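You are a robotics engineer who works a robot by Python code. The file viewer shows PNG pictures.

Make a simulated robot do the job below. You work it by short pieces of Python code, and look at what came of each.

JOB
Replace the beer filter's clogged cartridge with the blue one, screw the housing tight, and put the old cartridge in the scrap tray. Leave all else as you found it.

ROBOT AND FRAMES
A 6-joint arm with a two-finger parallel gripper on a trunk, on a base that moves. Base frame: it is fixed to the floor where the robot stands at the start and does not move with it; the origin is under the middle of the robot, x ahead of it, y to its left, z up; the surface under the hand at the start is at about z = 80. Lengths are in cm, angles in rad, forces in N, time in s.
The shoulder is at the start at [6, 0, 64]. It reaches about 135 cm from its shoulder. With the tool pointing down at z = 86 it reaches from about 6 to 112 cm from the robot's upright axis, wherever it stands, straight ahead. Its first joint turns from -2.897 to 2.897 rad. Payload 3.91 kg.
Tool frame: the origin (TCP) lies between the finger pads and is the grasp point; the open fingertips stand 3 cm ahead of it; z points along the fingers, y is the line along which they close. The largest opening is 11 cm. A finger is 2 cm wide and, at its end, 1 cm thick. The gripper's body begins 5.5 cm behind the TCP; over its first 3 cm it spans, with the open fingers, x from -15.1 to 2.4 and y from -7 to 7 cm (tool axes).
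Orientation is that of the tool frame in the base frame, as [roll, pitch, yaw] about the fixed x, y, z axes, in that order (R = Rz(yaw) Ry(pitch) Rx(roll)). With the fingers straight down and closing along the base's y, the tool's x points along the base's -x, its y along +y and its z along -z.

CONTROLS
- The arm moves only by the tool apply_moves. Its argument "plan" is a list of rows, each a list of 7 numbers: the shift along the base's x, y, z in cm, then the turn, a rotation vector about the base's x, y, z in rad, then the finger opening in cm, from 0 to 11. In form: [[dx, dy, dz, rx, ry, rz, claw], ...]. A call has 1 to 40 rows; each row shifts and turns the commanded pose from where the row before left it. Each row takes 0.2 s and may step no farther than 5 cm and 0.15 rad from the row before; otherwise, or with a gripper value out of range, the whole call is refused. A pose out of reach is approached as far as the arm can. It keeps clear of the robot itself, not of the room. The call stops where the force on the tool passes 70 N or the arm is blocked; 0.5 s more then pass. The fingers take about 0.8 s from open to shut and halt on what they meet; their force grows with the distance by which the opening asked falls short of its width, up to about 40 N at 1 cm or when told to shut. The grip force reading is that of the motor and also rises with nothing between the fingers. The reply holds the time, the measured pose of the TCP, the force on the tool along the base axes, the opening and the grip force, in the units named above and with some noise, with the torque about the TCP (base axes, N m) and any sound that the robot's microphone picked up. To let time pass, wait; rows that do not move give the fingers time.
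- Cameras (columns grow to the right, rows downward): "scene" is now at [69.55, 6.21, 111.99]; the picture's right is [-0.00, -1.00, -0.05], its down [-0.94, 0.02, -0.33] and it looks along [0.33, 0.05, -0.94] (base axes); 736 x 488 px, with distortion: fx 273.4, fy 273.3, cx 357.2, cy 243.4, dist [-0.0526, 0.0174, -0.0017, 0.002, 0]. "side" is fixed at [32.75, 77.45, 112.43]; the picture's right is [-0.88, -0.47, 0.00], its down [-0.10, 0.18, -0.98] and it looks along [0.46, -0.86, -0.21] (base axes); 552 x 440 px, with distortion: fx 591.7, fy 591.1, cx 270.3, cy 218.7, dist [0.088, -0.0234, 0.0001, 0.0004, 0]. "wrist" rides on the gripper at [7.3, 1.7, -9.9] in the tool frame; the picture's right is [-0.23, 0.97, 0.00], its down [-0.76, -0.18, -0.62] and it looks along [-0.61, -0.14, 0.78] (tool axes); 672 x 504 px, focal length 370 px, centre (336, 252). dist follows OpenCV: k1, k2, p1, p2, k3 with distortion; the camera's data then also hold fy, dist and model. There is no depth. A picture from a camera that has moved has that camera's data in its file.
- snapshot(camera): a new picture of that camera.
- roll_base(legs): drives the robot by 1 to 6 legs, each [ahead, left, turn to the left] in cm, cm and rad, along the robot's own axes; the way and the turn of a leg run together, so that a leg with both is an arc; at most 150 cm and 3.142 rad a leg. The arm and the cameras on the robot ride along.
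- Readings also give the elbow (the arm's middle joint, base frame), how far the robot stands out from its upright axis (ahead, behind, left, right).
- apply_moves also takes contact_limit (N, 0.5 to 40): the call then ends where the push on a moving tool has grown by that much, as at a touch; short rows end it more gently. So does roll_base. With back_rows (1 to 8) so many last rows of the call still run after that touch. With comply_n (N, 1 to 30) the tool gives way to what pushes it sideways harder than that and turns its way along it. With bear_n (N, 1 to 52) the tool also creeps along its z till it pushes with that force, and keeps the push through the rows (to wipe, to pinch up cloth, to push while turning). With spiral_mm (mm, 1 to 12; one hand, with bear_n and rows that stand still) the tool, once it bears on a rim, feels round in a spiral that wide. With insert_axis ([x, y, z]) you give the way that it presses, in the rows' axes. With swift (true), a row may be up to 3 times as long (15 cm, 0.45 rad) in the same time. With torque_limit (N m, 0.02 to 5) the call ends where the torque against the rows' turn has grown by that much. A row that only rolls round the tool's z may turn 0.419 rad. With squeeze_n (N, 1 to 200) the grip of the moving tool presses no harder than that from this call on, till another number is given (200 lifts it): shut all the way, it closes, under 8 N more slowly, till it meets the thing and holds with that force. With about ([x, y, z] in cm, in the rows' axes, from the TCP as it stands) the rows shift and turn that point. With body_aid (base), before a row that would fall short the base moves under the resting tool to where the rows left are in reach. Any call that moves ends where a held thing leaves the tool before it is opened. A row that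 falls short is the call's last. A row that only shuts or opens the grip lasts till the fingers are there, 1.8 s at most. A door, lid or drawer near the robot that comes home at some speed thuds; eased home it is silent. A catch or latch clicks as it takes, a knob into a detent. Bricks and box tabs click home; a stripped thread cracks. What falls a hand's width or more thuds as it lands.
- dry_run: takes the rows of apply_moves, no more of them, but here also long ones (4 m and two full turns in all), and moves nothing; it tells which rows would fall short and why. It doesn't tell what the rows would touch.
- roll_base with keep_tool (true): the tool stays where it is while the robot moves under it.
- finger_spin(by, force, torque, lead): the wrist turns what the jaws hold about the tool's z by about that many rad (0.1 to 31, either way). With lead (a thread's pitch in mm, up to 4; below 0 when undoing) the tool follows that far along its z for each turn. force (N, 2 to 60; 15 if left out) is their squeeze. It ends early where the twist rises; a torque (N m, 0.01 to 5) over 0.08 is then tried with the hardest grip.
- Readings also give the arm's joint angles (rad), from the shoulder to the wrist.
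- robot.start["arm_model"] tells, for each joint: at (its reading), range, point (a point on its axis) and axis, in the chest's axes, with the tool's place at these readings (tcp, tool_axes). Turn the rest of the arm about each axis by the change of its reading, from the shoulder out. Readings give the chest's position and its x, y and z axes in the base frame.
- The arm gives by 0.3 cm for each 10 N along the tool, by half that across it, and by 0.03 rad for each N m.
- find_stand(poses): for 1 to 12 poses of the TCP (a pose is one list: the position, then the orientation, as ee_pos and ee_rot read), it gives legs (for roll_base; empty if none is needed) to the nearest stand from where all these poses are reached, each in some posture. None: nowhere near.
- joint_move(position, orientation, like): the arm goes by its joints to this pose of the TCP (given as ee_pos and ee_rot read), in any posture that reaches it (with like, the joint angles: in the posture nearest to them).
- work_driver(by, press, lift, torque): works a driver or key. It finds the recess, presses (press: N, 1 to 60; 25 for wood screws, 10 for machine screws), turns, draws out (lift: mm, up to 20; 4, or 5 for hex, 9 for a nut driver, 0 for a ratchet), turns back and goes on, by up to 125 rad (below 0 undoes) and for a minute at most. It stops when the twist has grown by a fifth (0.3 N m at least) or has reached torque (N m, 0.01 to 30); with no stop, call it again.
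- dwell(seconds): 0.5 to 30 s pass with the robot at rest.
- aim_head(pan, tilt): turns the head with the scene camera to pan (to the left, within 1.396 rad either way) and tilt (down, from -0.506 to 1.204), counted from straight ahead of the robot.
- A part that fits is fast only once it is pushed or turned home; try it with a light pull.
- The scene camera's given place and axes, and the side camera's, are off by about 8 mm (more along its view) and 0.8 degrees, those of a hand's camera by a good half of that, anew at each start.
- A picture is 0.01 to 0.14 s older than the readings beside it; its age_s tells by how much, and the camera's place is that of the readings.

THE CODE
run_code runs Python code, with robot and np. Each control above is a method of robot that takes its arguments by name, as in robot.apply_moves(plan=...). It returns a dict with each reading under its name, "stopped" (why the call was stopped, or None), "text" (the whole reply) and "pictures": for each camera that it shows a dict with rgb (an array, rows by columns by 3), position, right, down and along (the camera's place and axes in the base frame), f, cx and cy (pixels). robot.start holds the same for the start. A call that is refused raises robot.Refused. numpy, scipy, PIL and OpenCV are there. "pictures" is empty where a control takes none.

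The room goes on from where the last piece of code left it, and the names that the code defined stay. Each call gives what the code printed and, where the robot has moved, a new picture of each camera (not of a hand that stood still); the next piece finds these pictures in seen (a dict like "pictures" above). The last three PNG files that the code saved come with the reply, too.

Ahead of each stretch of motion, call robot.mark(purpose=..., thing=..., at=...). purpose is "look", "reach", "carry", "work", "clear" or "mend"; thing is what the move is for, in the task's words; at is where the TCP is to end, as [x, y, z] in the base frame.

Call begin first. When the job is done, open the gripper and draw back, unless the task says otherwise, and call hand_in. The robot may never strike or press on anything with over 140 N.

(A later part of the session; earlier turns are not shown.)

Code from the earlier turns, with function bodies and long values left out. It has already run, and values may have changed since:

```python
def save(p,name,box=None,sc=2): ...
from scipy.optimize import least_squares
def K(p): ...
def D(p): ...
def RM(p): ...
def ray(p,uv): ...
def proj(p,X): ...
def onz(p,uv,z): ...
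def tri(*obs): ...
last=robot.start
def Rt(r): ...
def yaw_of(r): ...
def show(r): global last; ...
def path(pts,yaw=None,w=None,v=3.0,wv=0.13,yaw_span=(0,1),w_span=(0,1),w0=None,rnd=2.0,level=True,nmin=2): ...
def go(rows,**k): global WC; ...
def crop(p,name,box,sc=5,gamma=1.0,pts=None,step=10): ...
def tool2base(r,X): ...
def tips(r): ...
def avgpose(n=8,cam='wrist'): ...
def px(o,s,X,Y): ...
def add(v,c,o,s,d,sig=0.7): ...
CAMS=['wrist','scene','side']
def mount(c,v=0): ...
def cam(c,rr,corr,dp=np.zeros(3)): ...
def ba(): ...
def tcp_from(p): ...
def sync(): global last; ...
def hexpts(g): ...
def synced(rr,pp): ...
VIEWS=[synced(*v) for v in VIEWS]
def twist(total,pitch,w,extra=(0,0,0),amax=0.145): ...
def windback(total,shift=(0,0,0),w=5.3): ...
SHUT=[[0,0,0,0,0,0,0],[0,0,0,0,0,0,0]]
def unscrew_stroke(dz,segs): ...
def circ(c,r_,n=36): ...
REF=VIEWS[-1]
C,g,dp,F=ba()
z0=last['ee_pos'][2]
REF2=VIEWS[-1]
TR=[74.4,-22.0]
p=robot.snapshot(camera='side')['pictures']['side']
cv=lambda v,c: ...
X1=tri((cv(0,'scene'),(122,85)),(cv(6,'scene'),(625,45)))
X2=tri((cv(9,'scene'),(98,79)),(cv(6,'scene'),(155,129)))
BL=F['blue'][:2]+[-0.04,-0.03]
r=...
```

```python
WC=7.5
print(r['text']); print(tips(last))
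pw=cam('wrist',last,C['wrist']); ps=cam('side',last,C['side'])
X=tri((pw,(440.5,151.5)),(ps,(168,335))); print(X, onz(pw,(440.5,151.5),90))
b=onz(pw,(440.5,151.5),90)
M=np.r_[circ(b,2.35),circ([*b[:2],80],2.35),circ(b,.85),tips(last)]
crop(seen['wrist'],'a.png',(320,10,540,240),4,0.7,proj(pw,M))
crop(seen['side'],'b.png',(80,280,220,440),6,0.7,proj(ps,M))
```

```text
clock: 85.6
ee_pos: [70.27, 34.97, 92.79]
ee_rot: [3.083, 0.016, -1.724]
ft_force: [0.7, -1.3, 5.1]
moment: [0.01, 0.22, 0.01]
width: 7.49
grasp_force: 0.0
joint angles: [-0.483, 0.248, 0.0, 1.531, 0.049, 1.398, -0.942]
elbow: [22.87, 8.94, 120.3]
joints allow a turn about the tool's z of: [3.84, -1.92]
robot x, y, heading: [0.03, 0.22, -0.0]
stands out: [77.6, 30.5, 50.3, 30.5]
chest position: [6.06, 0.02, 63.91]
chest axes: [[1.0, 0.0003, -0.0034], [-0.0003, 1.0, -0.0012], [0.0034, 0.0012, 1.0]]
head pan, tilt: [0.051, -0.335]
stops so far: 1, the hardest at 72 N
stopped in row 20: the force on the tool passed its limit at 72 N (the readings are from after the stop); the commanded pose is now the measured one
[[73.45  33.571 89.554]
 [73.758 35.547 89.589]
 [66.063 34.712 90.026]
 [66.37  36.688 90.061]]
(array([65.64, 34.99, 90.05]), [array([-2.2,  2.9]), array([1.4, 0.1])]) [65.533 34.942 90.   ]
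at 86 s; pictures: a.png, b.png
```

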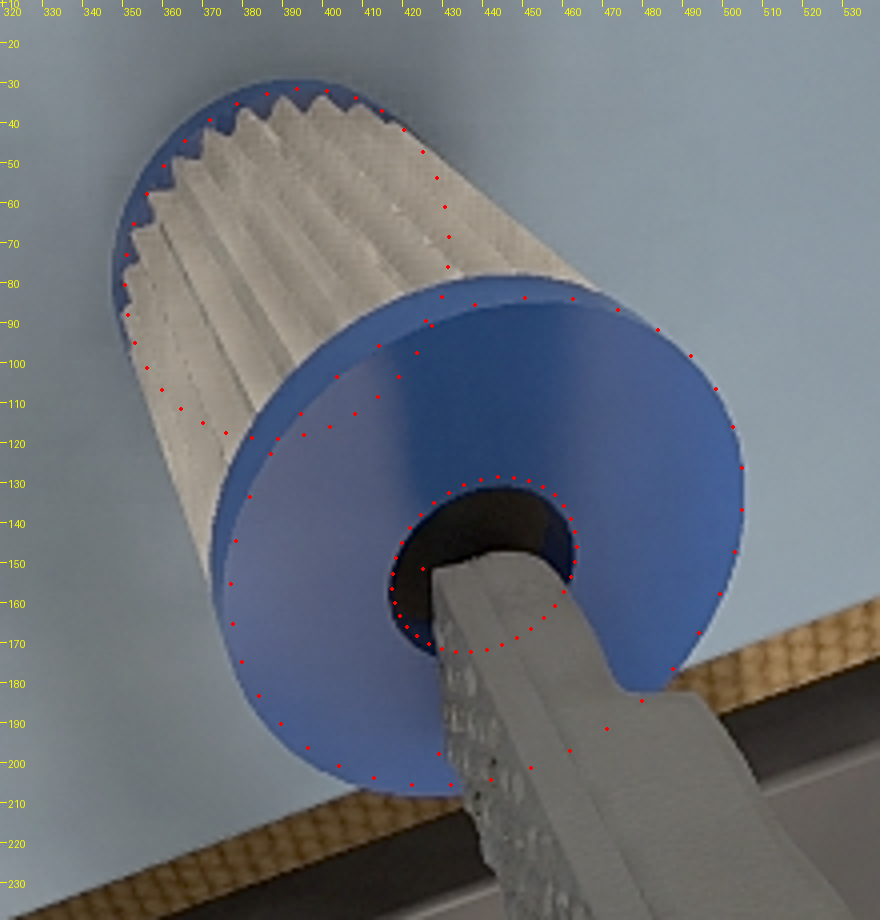

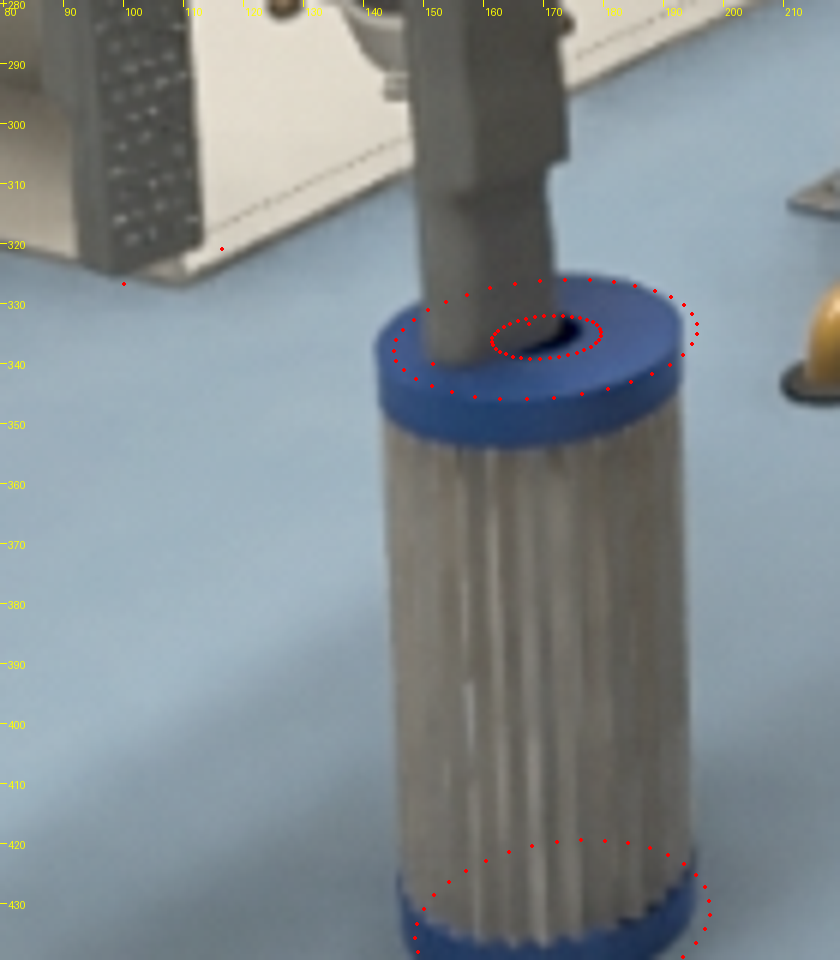

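```python
robot.mark(purpose='mend',thing='blue cartridge',at=[65.6,34.95,94.8])
x,y,z=last['ee_pos']
r=go(path([[x,y,95.2],[65.6,34.95,94.8]],v=1.3,rnd=1.2,yaw_span=(0.25,1))); sync()
pp={c:robot.snapshot(camera=c)['pictures'][c] for c in CAMS}
pw=cam('wrist',last,C['wrist']); ps=cam('side',last,C['side'])
b=[65.6,34.95,90]
M=np.r_[circ(b,2.35),circ([*b[:2],80],2.35),circ(b,.85),tips(last)]
crop(pp['wrist'],'a.png',(220,10,440,240),4,0.7,proj(pw,M))
```

```text
t 88.5 pos [65.99, 34.5, 95.06] rot [-3.125, -0.002, -1.725] yaw 81.2 F [0.1, -1.3, -0.2] M [-0.02, -0.03, 0.01] w 7.49 gf 0.0 stop None
   | joints allow a turn about the tool's z of: [3.84, -2.094]
   | stops so far: 1, the hardest at 72 N
  sync [65.877, 34.56, 94.994] [-3.1271, -0.0003, -1.7242]
at 88 s; pictures: scene, wrist, side, a.png
```

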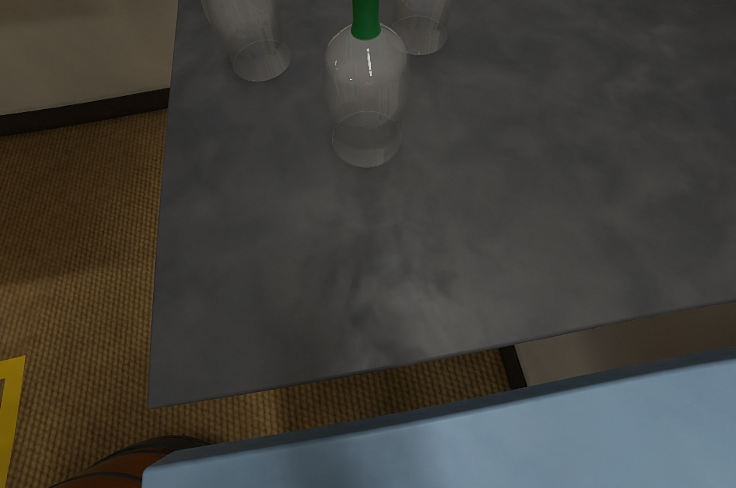

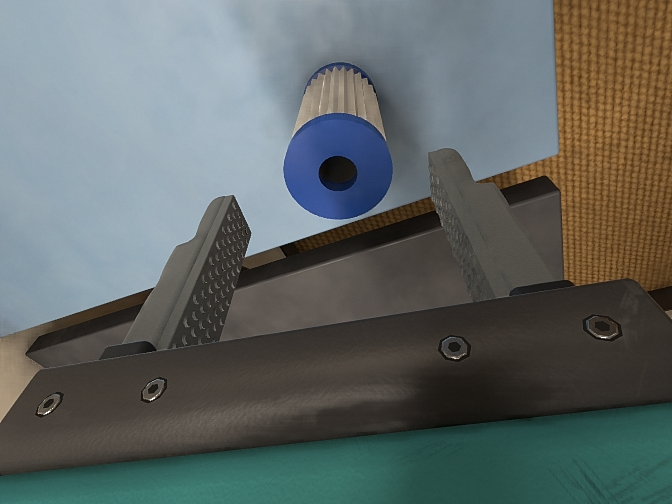

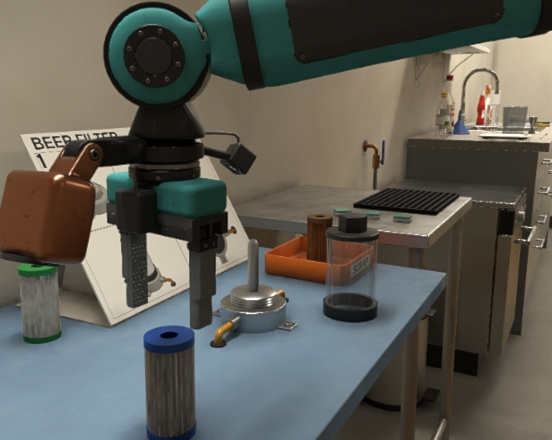

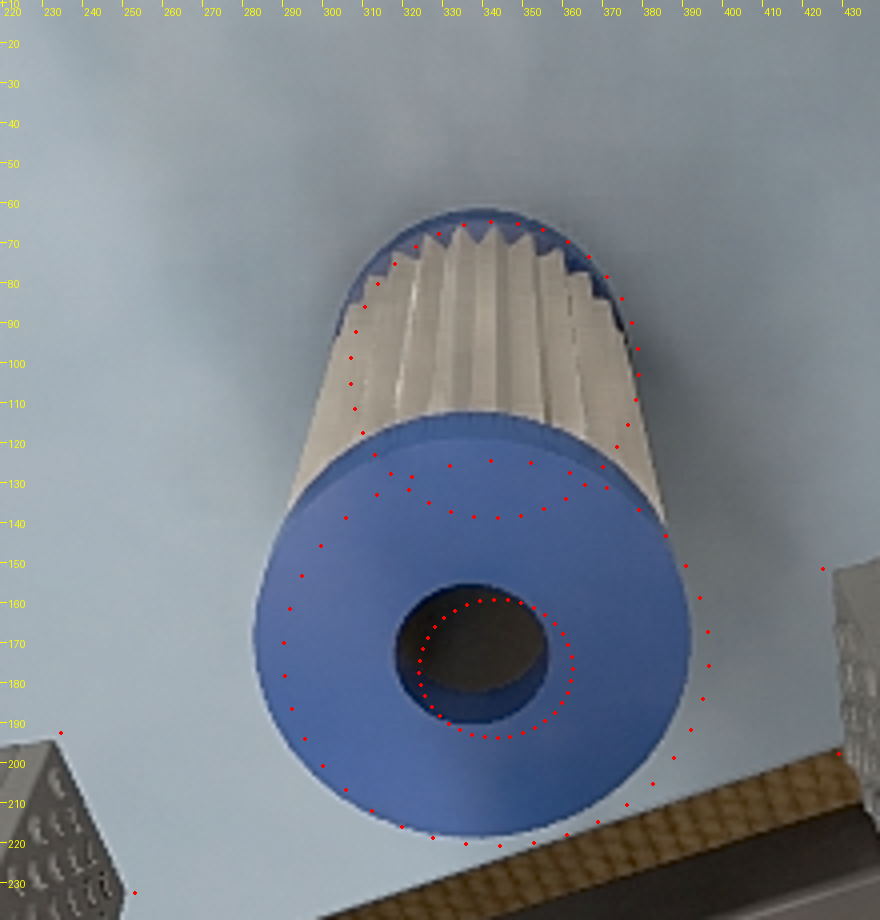

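```python
b=onz(pw,(337.5,173.2),90); print(b)
robot.mark(purpose='reach',thing='blue cartridge',at=[float(b[0]),float(b[1]),89.4])
r=go(path([[b[0],b[1],93.5],[b[0],b[1],89.4]],v=1.5,rnd=0.8,yaw_span=(0,0.5)),contact_limit=5); sync()
pp={c:robot.snapshot(camera=c)['pictures'][c] for c in CAMS}
pw=cam('wrist',last,C['wrist'])
M=np.r_[circ(b,2.38),circ([*b[:2],80],2.38),circ(b,.85),tips(last)]
crop(pp['wrist'],'a.png',(230,10,450,320),4,0.7,proj(pw,M))
```

```text
[65.774 34.667 90.   ]
t 91.3 pos [65.65, 34.72, 89.19] rot [-3.135, -0.004, -1.725] yaw 81.2 F [-0.5, -0.7, 0.9] M [-0.02, 0.01, -0.01] w 7.49 gf 0.1 stop None
   | joints allow a turn about the tool's z of: [3.84, -2.094]
   | stops so far: 1, the hardest at 72 N
  sync [65.593, 34.682, 89.195] [-3.1375, -0.0045, -1.7248]
at 91 s; pictures: scene, wrist, side, a.png
```

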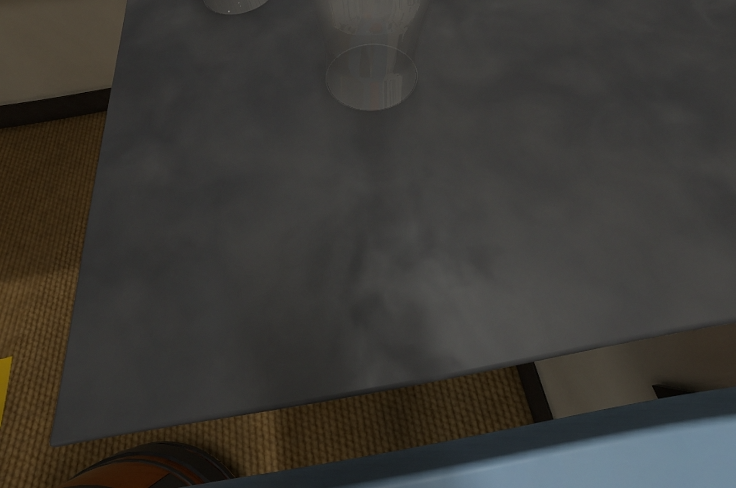

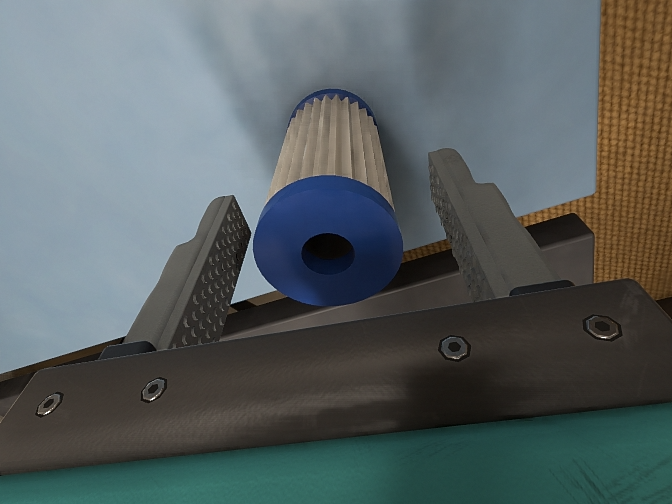

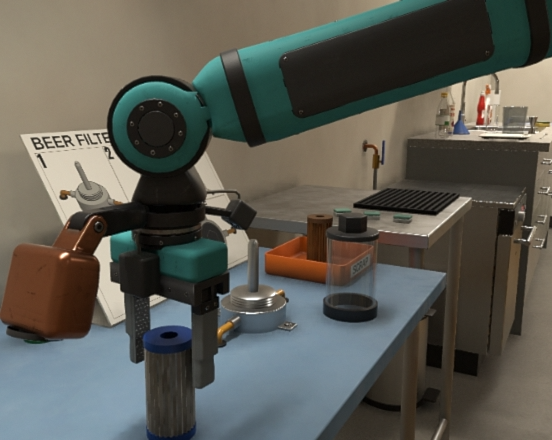

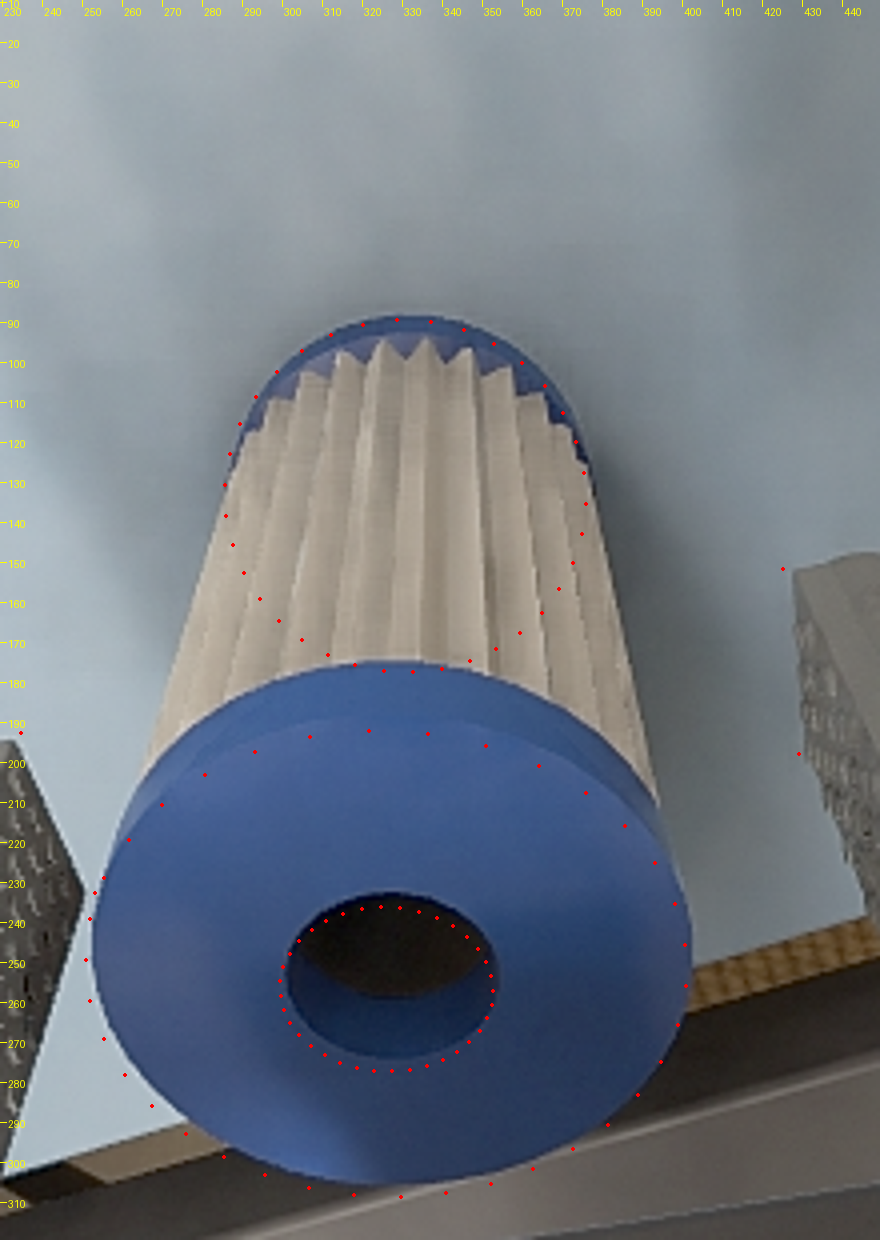

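```python
r=go([[0.12,0,0,0,0,0,6.0]]+SHUT); sync(); zg=last['ee_pos'][2]
if 4.3<r['width']<5.0:
    robot.mark(purpose='carry',thing='blue cartridge',at=[72.87,5.97,93.8])
    x,y,z=last['ee_pos']
    r=go(path([[x,y,104.3],[72.87,5.97,104.3],[72.87,5.97,102.4]],v=2.8,rnd=[11,2])); sync()
pp={c:robot.snapshot(camera=c)['pictures'][c] for c in CAMS}
crop(pp['wrist'],'a.png',(230,10,450,320),4,0.7)
crop(REF2[1]['wrist'],'b.png',(230,10,450,320),4,0.7)
crop(pp['side'],'c.png',(205,145,305,305),7,0.7)
```

```text
t 92.8 pos [65.77, 34.66, 89.4] rot [-3.138, -0.003, -1.725] yaw 81.2 F [0.7, -0.1, 0.9] M [-0.05, 0.01, -0.02] w 4.66 gf 27.2 stop None
   | mean force: [-0.21, 0.0, -0.24]
   | joints allow a turn about the tool's z of: [3.84, -2.094]
   | stops so far: 1, the hardest at 72 N
  sync [65.591, 34.543, 89.265] [-3.1396, -0.0053, -1.7262]
t 96.9 pos [73.14, 5.96, 102.49] rot [-3.139, 0.003, -1.726] yaw 81.1 F [0.8, 0.3, -1.1] M [0.01, 0.0, -0.03] w 4.66 gf 27.0 stop None
   | joints allow a turn about the tool's z of: [4.189, -1.571]
   | stops so far: 1, the hardest at 72 N
  sync [73.088, 6.114, 102.462] [3.1401, 0.002, -1.7248]
at 97 s; pictures: scene, wrist, side, a.png, b.png, c.png
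```

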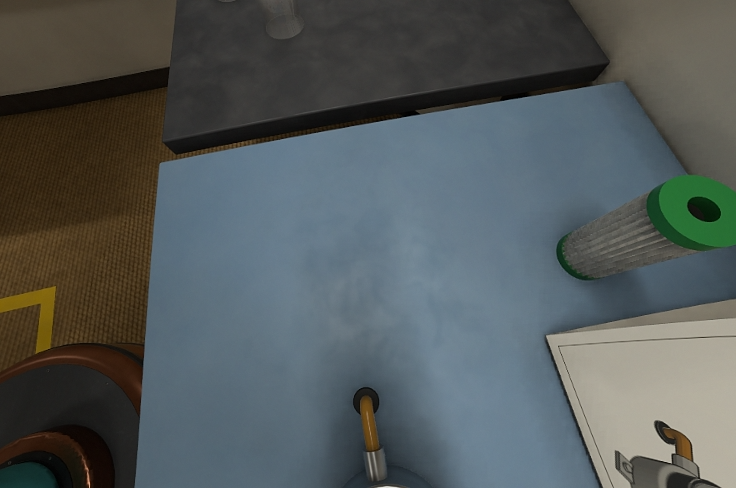

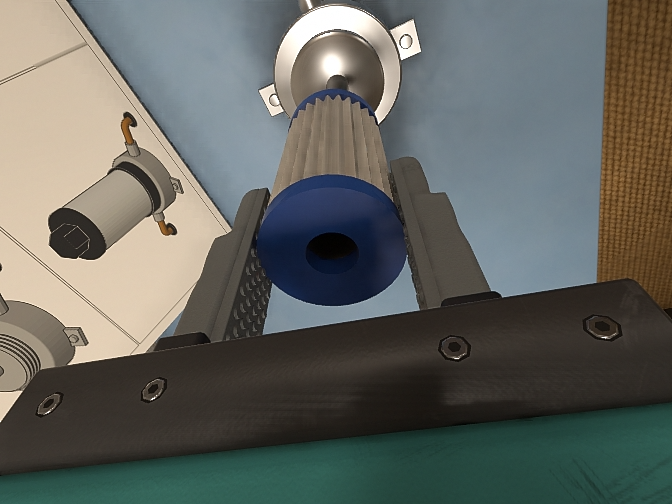

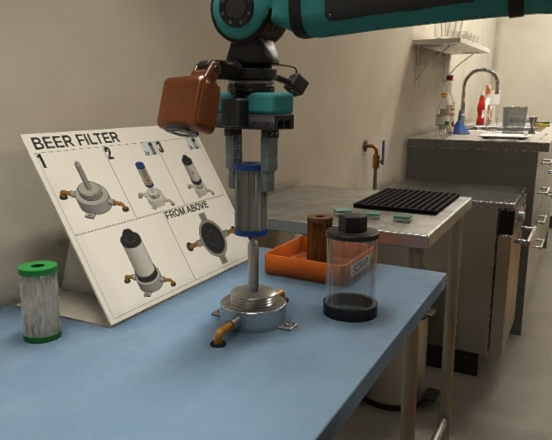

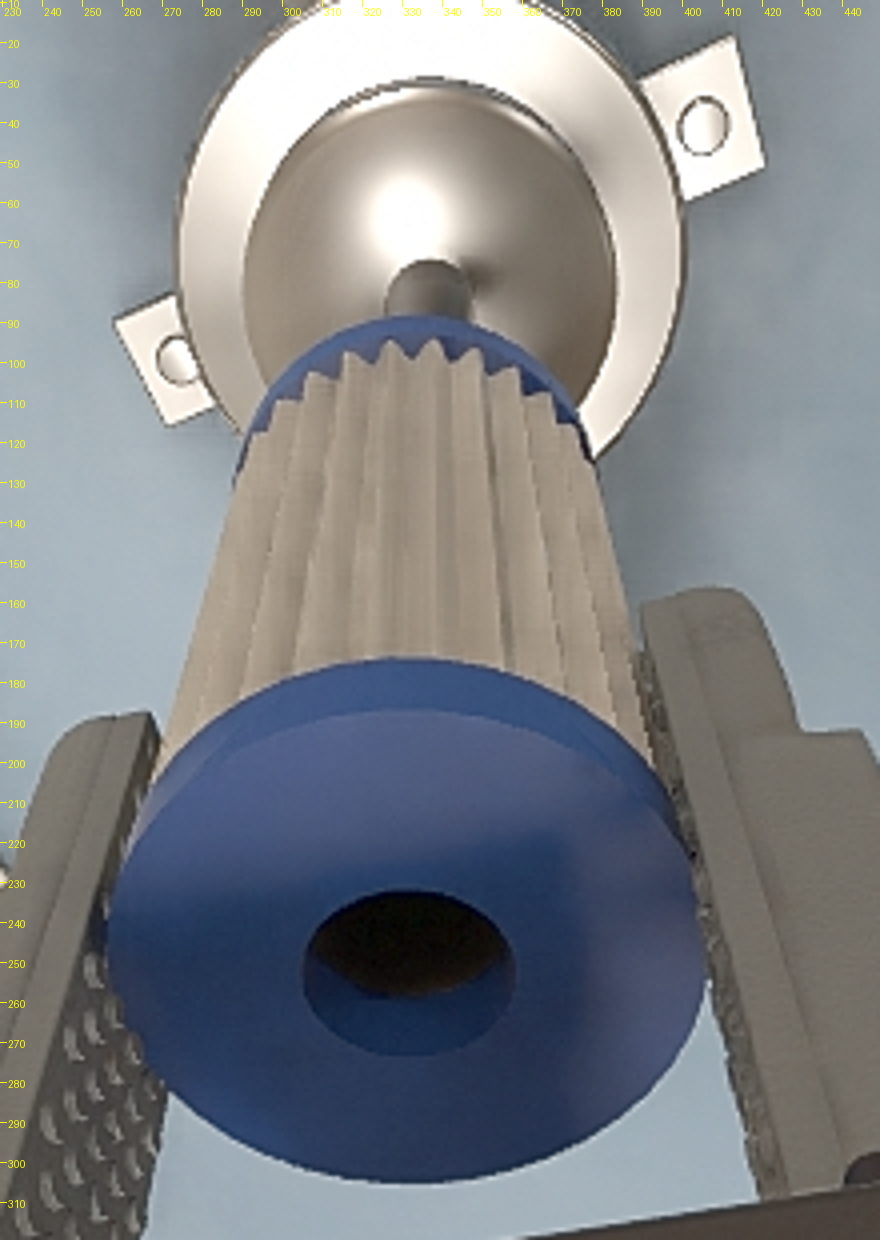

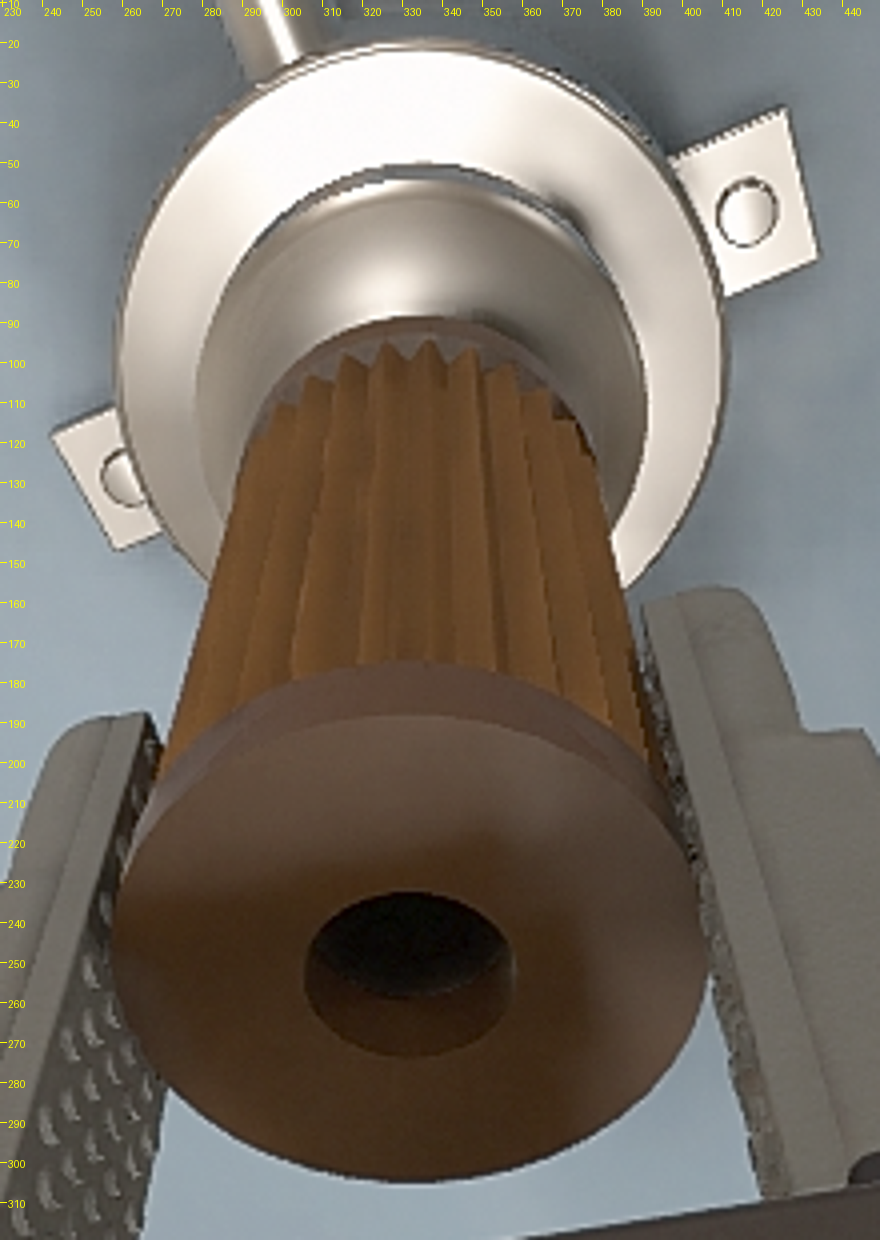

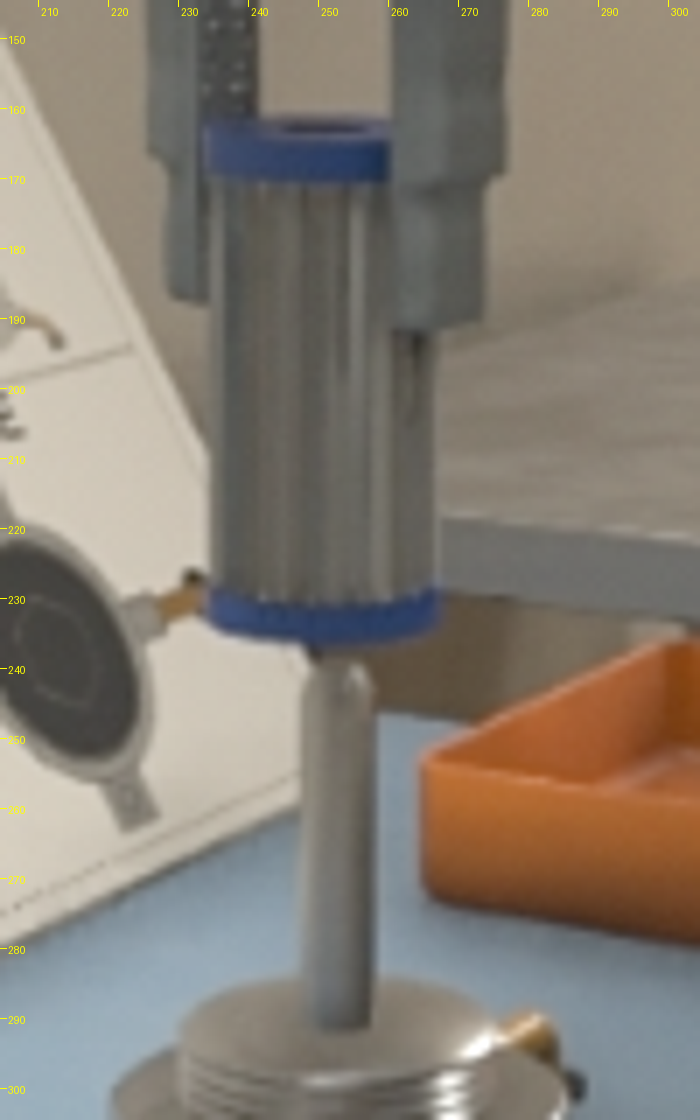

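```python
rows=[[-0.22,-0.16,-0.3,0,0,0,0]]+[[0,0,-0.35,0,0,0,0]]*5+[[0,0,-1.0,0,0,0,0]]*5+[[0,0,-0.35,0,0,0,0]]*6
r=go(rows,contact_limit=10); sync()
pp={c:robot.snapshot(camera=c)['pictures'][c] for c in CAMS}
crop(pp['side'],'a.png',(205,195,305,345),6,0.6)
crop(REF[1]['side'],'b.png',(205,195,305,345),6,0.6)
```

```text
t 102.1 pos [73.03, 5.88, 93.77] rot [-3.139, -0.003, -1.724] yaw 81.2 F [-0.1, 1.4, 1.6] M [0.05, 0.0, -0.03] w 4.66 gf 26.6 stop stopped in row 17: the force on the tool changed by as much as was asked; the commanded pose now lies on the row's line, as far along as the tool got
   | joints allow a turn about the tool's z of: [4.189, -1.571]
   | stops so far: 1, the hardest at 72 N
   | stopped in row 17: the force on the tool changed by as much as was asked; the commanded pose now lies on the row's line, as far along as the tool got
  sync [72.74, 5.938, 93.877] [-3.1409, -0.0034, -1.7246]
at 102 s; pictures: scene, wrist, side, a.png, b.png
```

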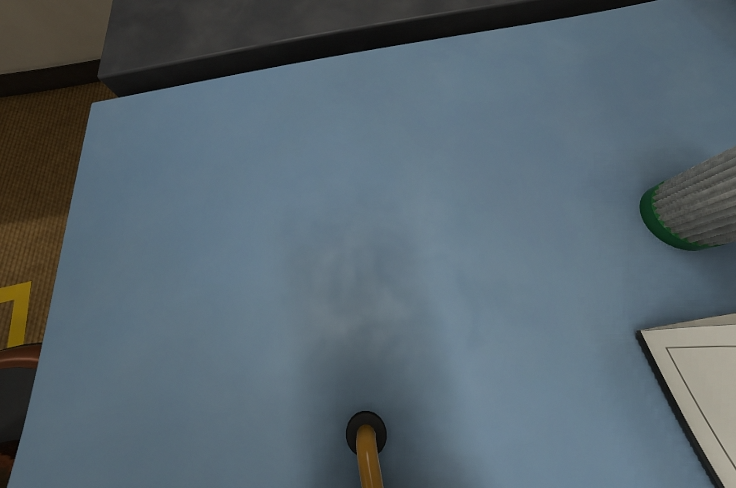

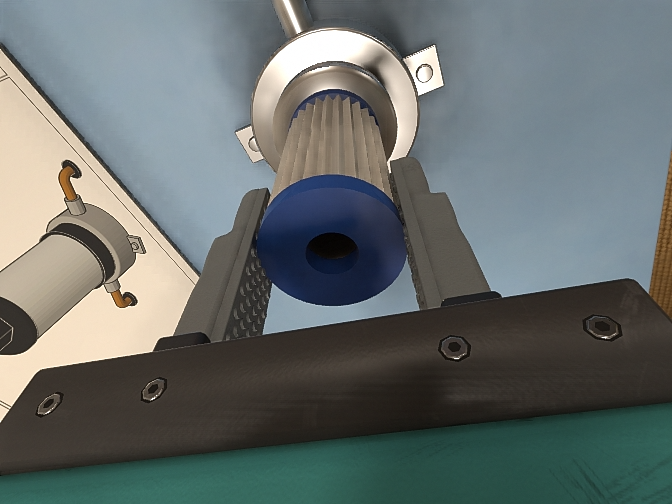

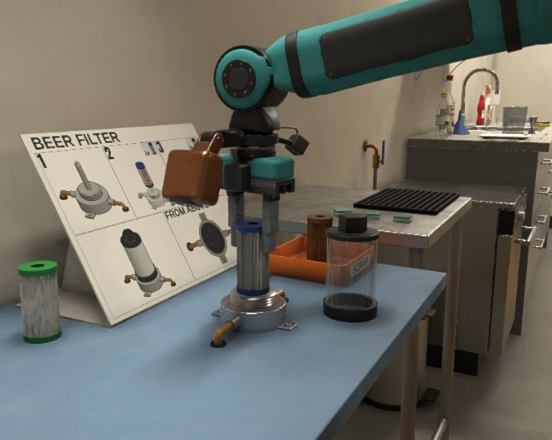

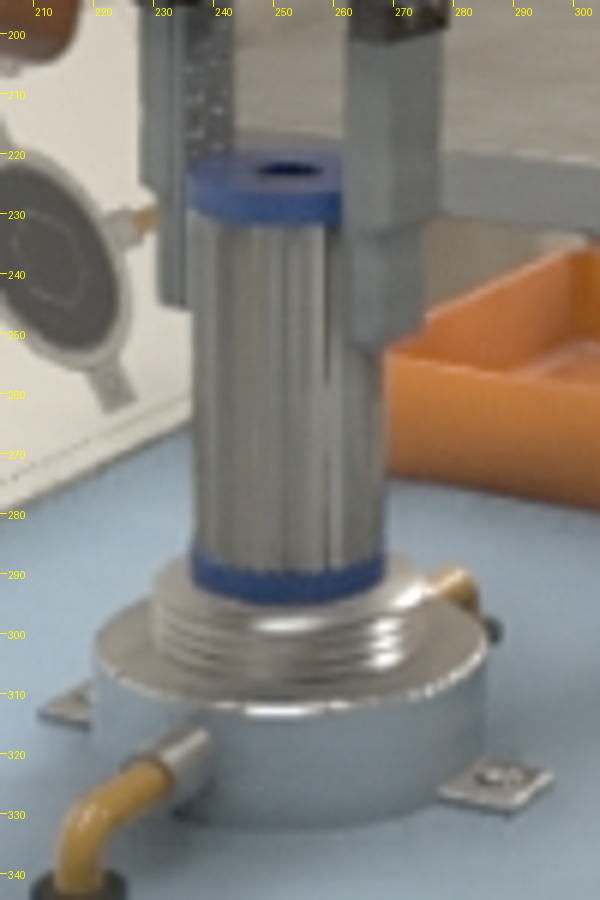

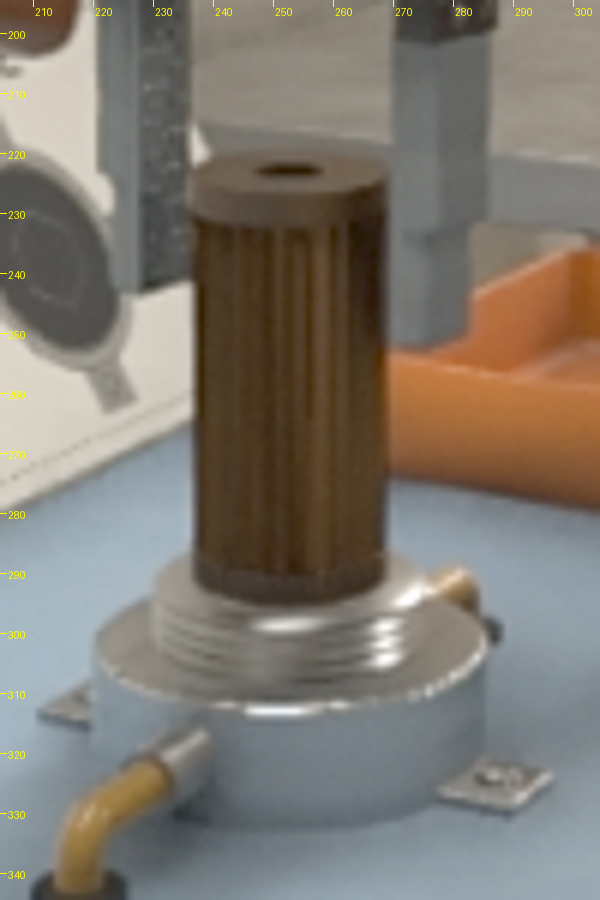

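```python
robot.mark(purpose='clear',thing='blue cartridge',at=[72.8,5.95,99])
r=go([[0,0,0,0,0,0,6.8]],squeeze_n=200); sync()
robot.mark(purpose='reach',thing='filter housing (hex knob)',at=[61.5,-4.15,96.1])
x,y,z=last['ee_pos']
r=go(path([[x,y,101],[61.5,-4.15,101],[61.5,-4.15,99.6]],yaw=np.radians(141.2),yaw_span=(0.2,0.95),w=6.2,w_span=(0.5,0.55),v=2.2,rnd=[2.8,1.2],wv=0.145)); sync()
pp={c:robot.snapshot(camera=c)['pictures'][c] for c in CAMS}
pw=cam('wrist',last,C['wrist']); ps=cam('side',last,C['side'])
gh=np.array([61.5,-4.15,95.2,92.85,2.05,np.radians(21.2)])
M=np.r_[hexpts(gh),circ([61.5,-4.15,92.85],3.85),circ([61.5,-4.15,80],4.0)]
crop(pp['wrist'],'a.png',(220,10,440,250),4,0.55,proj(pw,M))
crop(pp['side'],'b.png',(205,180,395,345),5,0.6,proj(ps,M))
```

```text
t 103.6 pos [73.06, 5.87, 93.77] rot [-3.14, 0.007, -1.726] yaw 81.1 F [0.0, -0.5, 0.2] M [0.0, 0.01, 0.05] w 6.85 gf 0.0 stop None
   | mean force: [-0.03, 0.03, 0.01]
   | joints allow a turn about the tool's z of: [4.189, -1.571]
   | stops so far: 1, the hardest at 72 N
  sync [72.89, 5.9, 93.932] [3.1394, 0.0062, -1.7238]
t 106.7 pos [61.53, -4.17, 99.84] rot [-3.135, -0.001, -0.679] yaw 141.1 F [0.0, -0.4, 0.9] M [-0.01, 0.03, 0.0] w 6.22 gf 0.0 stop None
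   | joints allow a turn about the tool's z of: [5.411, -0.349]
   | stops so far: 1, the hardest at 72 N
  sync [61.512, -4.011, 99.783] [-3.1378, 0.0009, -0.6805]
at 107 s; pictures: scene, wrist, side, a.png, b.png
```

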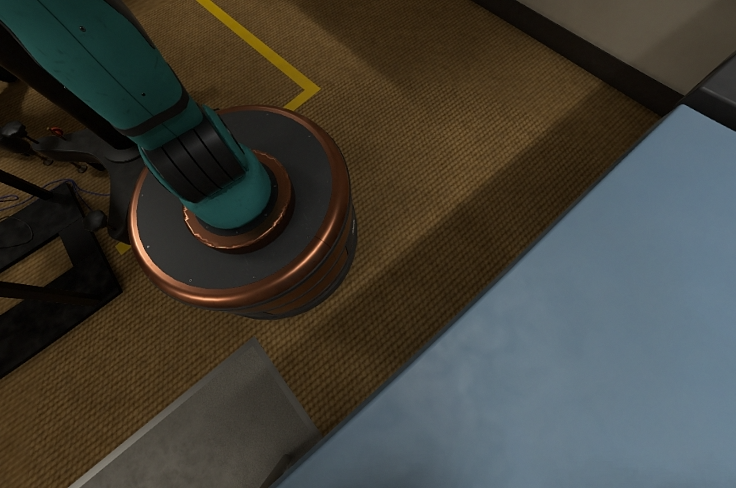

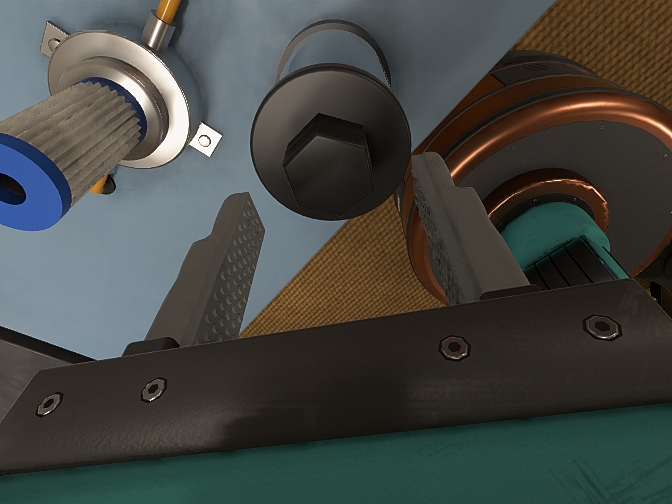

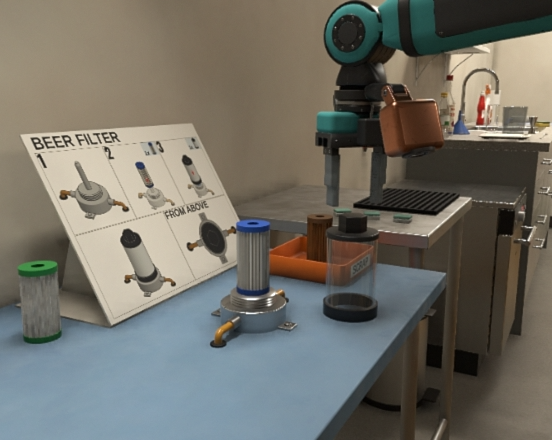

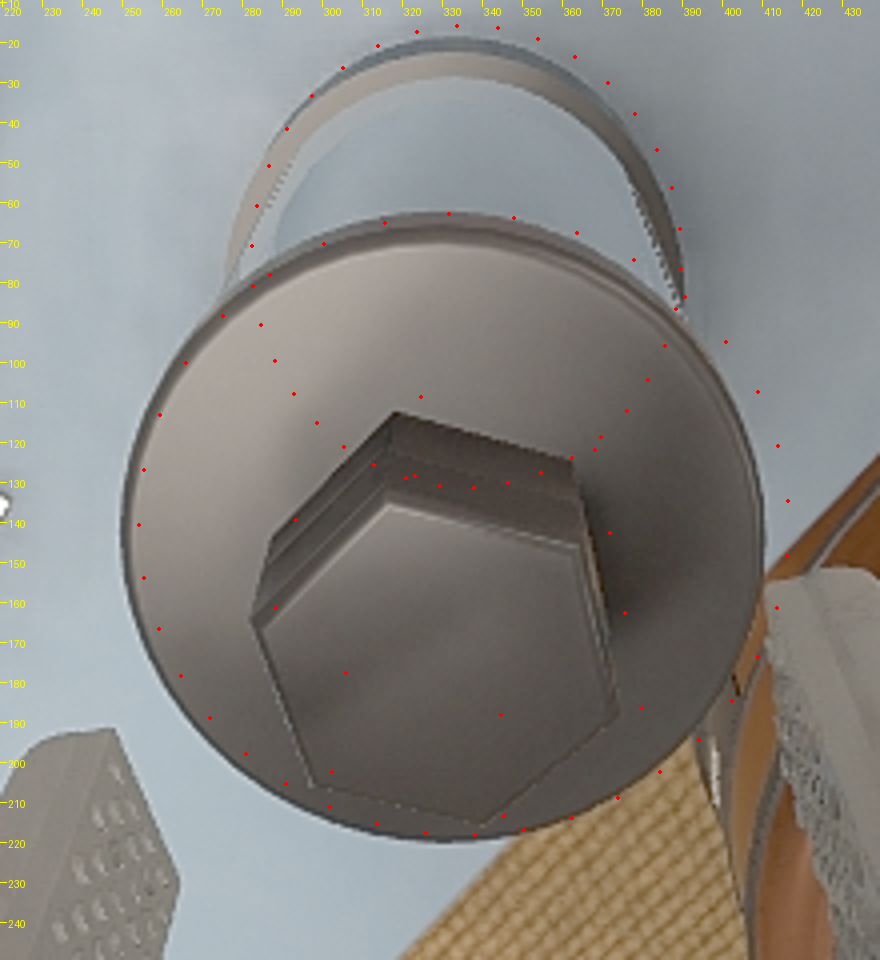

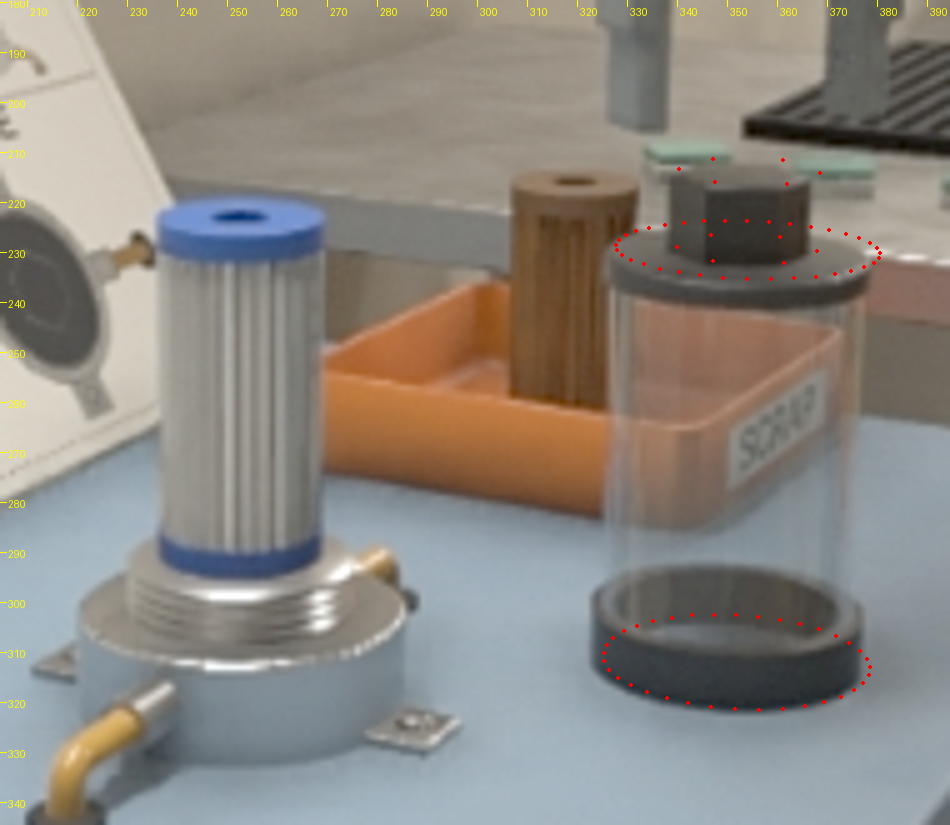

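```python
def fithex(pw,tops,bots,x0):
    def res(x):
        H=proj(pw,hexpts([x[0],x[1],x[2],x[2]-2.35,2.05,x[3]]))
        e=[H[:6][np.argmin(np.linalg.norm(H[:6]-u,axis=1))]-u for u in tops]+[H[6:][np.argmin(np.linalg.norm(H[6:]-u,axis=1))]-u for u in bots]
        return np.r_[np.ravel(e),(x[2]-x0[2])/0.1]
    s_=least_squares(res,x0); return s_.x,np.abs(s_.fun).max()
f_=lambda L:[np.array(px((220,10),4,*a)) for a in L]
h,e=fithex(pw,f_([(387,499),(585,545),(619,716),(482,827),(312,786),(251,620)]),f_([(396,411),(571,460),(272,540)]),[61.5,-4,95.15,np.radians(21.2)]); print(h,np.degrees(h[3]),e)
r=go(path([[h[0]-.03,h[1]-.03,98.6],[h[0]-.03,h[1]-.03,96.1]],v=1.3,rnd=0.5,yaw_span=(0,0.6)),contact_limit=5); sync()
if r['stopped'] is None:
    r=go(SHUT); sync(); zg=last['ee_pos'][2]
pp={c:robot.snapshot(camera=c)['pictures'][c] for c in CAMS}
crop(pp['wrist'],'a.png',(220,10,440,280),4,0.55)
crop(VIEWS[7][1]['wrist'],'b.png',(220,10,440,280),4,0.55)
```

```text
[61.602 -3.859 95.184  0.384] 22.029544872873217 1.569768773285432
t 108.8 pos [61.56, -4.13, 96.1] rot [-3.135, -0.001, -0.679] yaw 141.1 F [0.9, 0.6, 0.6] M [0.0, -0.01, -0.01] w 6.22 gf 0.0 stop None
   | joints allow a turn about the tool's z of: [5.411, -0.349]
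   | stops so far: 1, the hardest at 72 N
  sync [61.522, -4.003, 95.976] [-3.1388, 0.0002, -0.6805]
t 109.7 pos [61.56, -4.09, 96.07] rot [3.136, -0.001, -0.679] yaw 141.1 F [-1.5, -0.6, -0.8] M [-0.07, 0.03, 0.0] w 4.05 gf 39.5 stop None
   | mean force: [0.12, -0.09, 0.12]
   | joints allow a turn about the tool's z of: [5.411, -0.349]
   | stops so far: 1, the hardest at 72 N
  sync [61.484, -3.864, 96.068] [3.1362, 0.0008, -0.68]
at 110 s; pictures: scene, wrist, side, a.png, b.png
```

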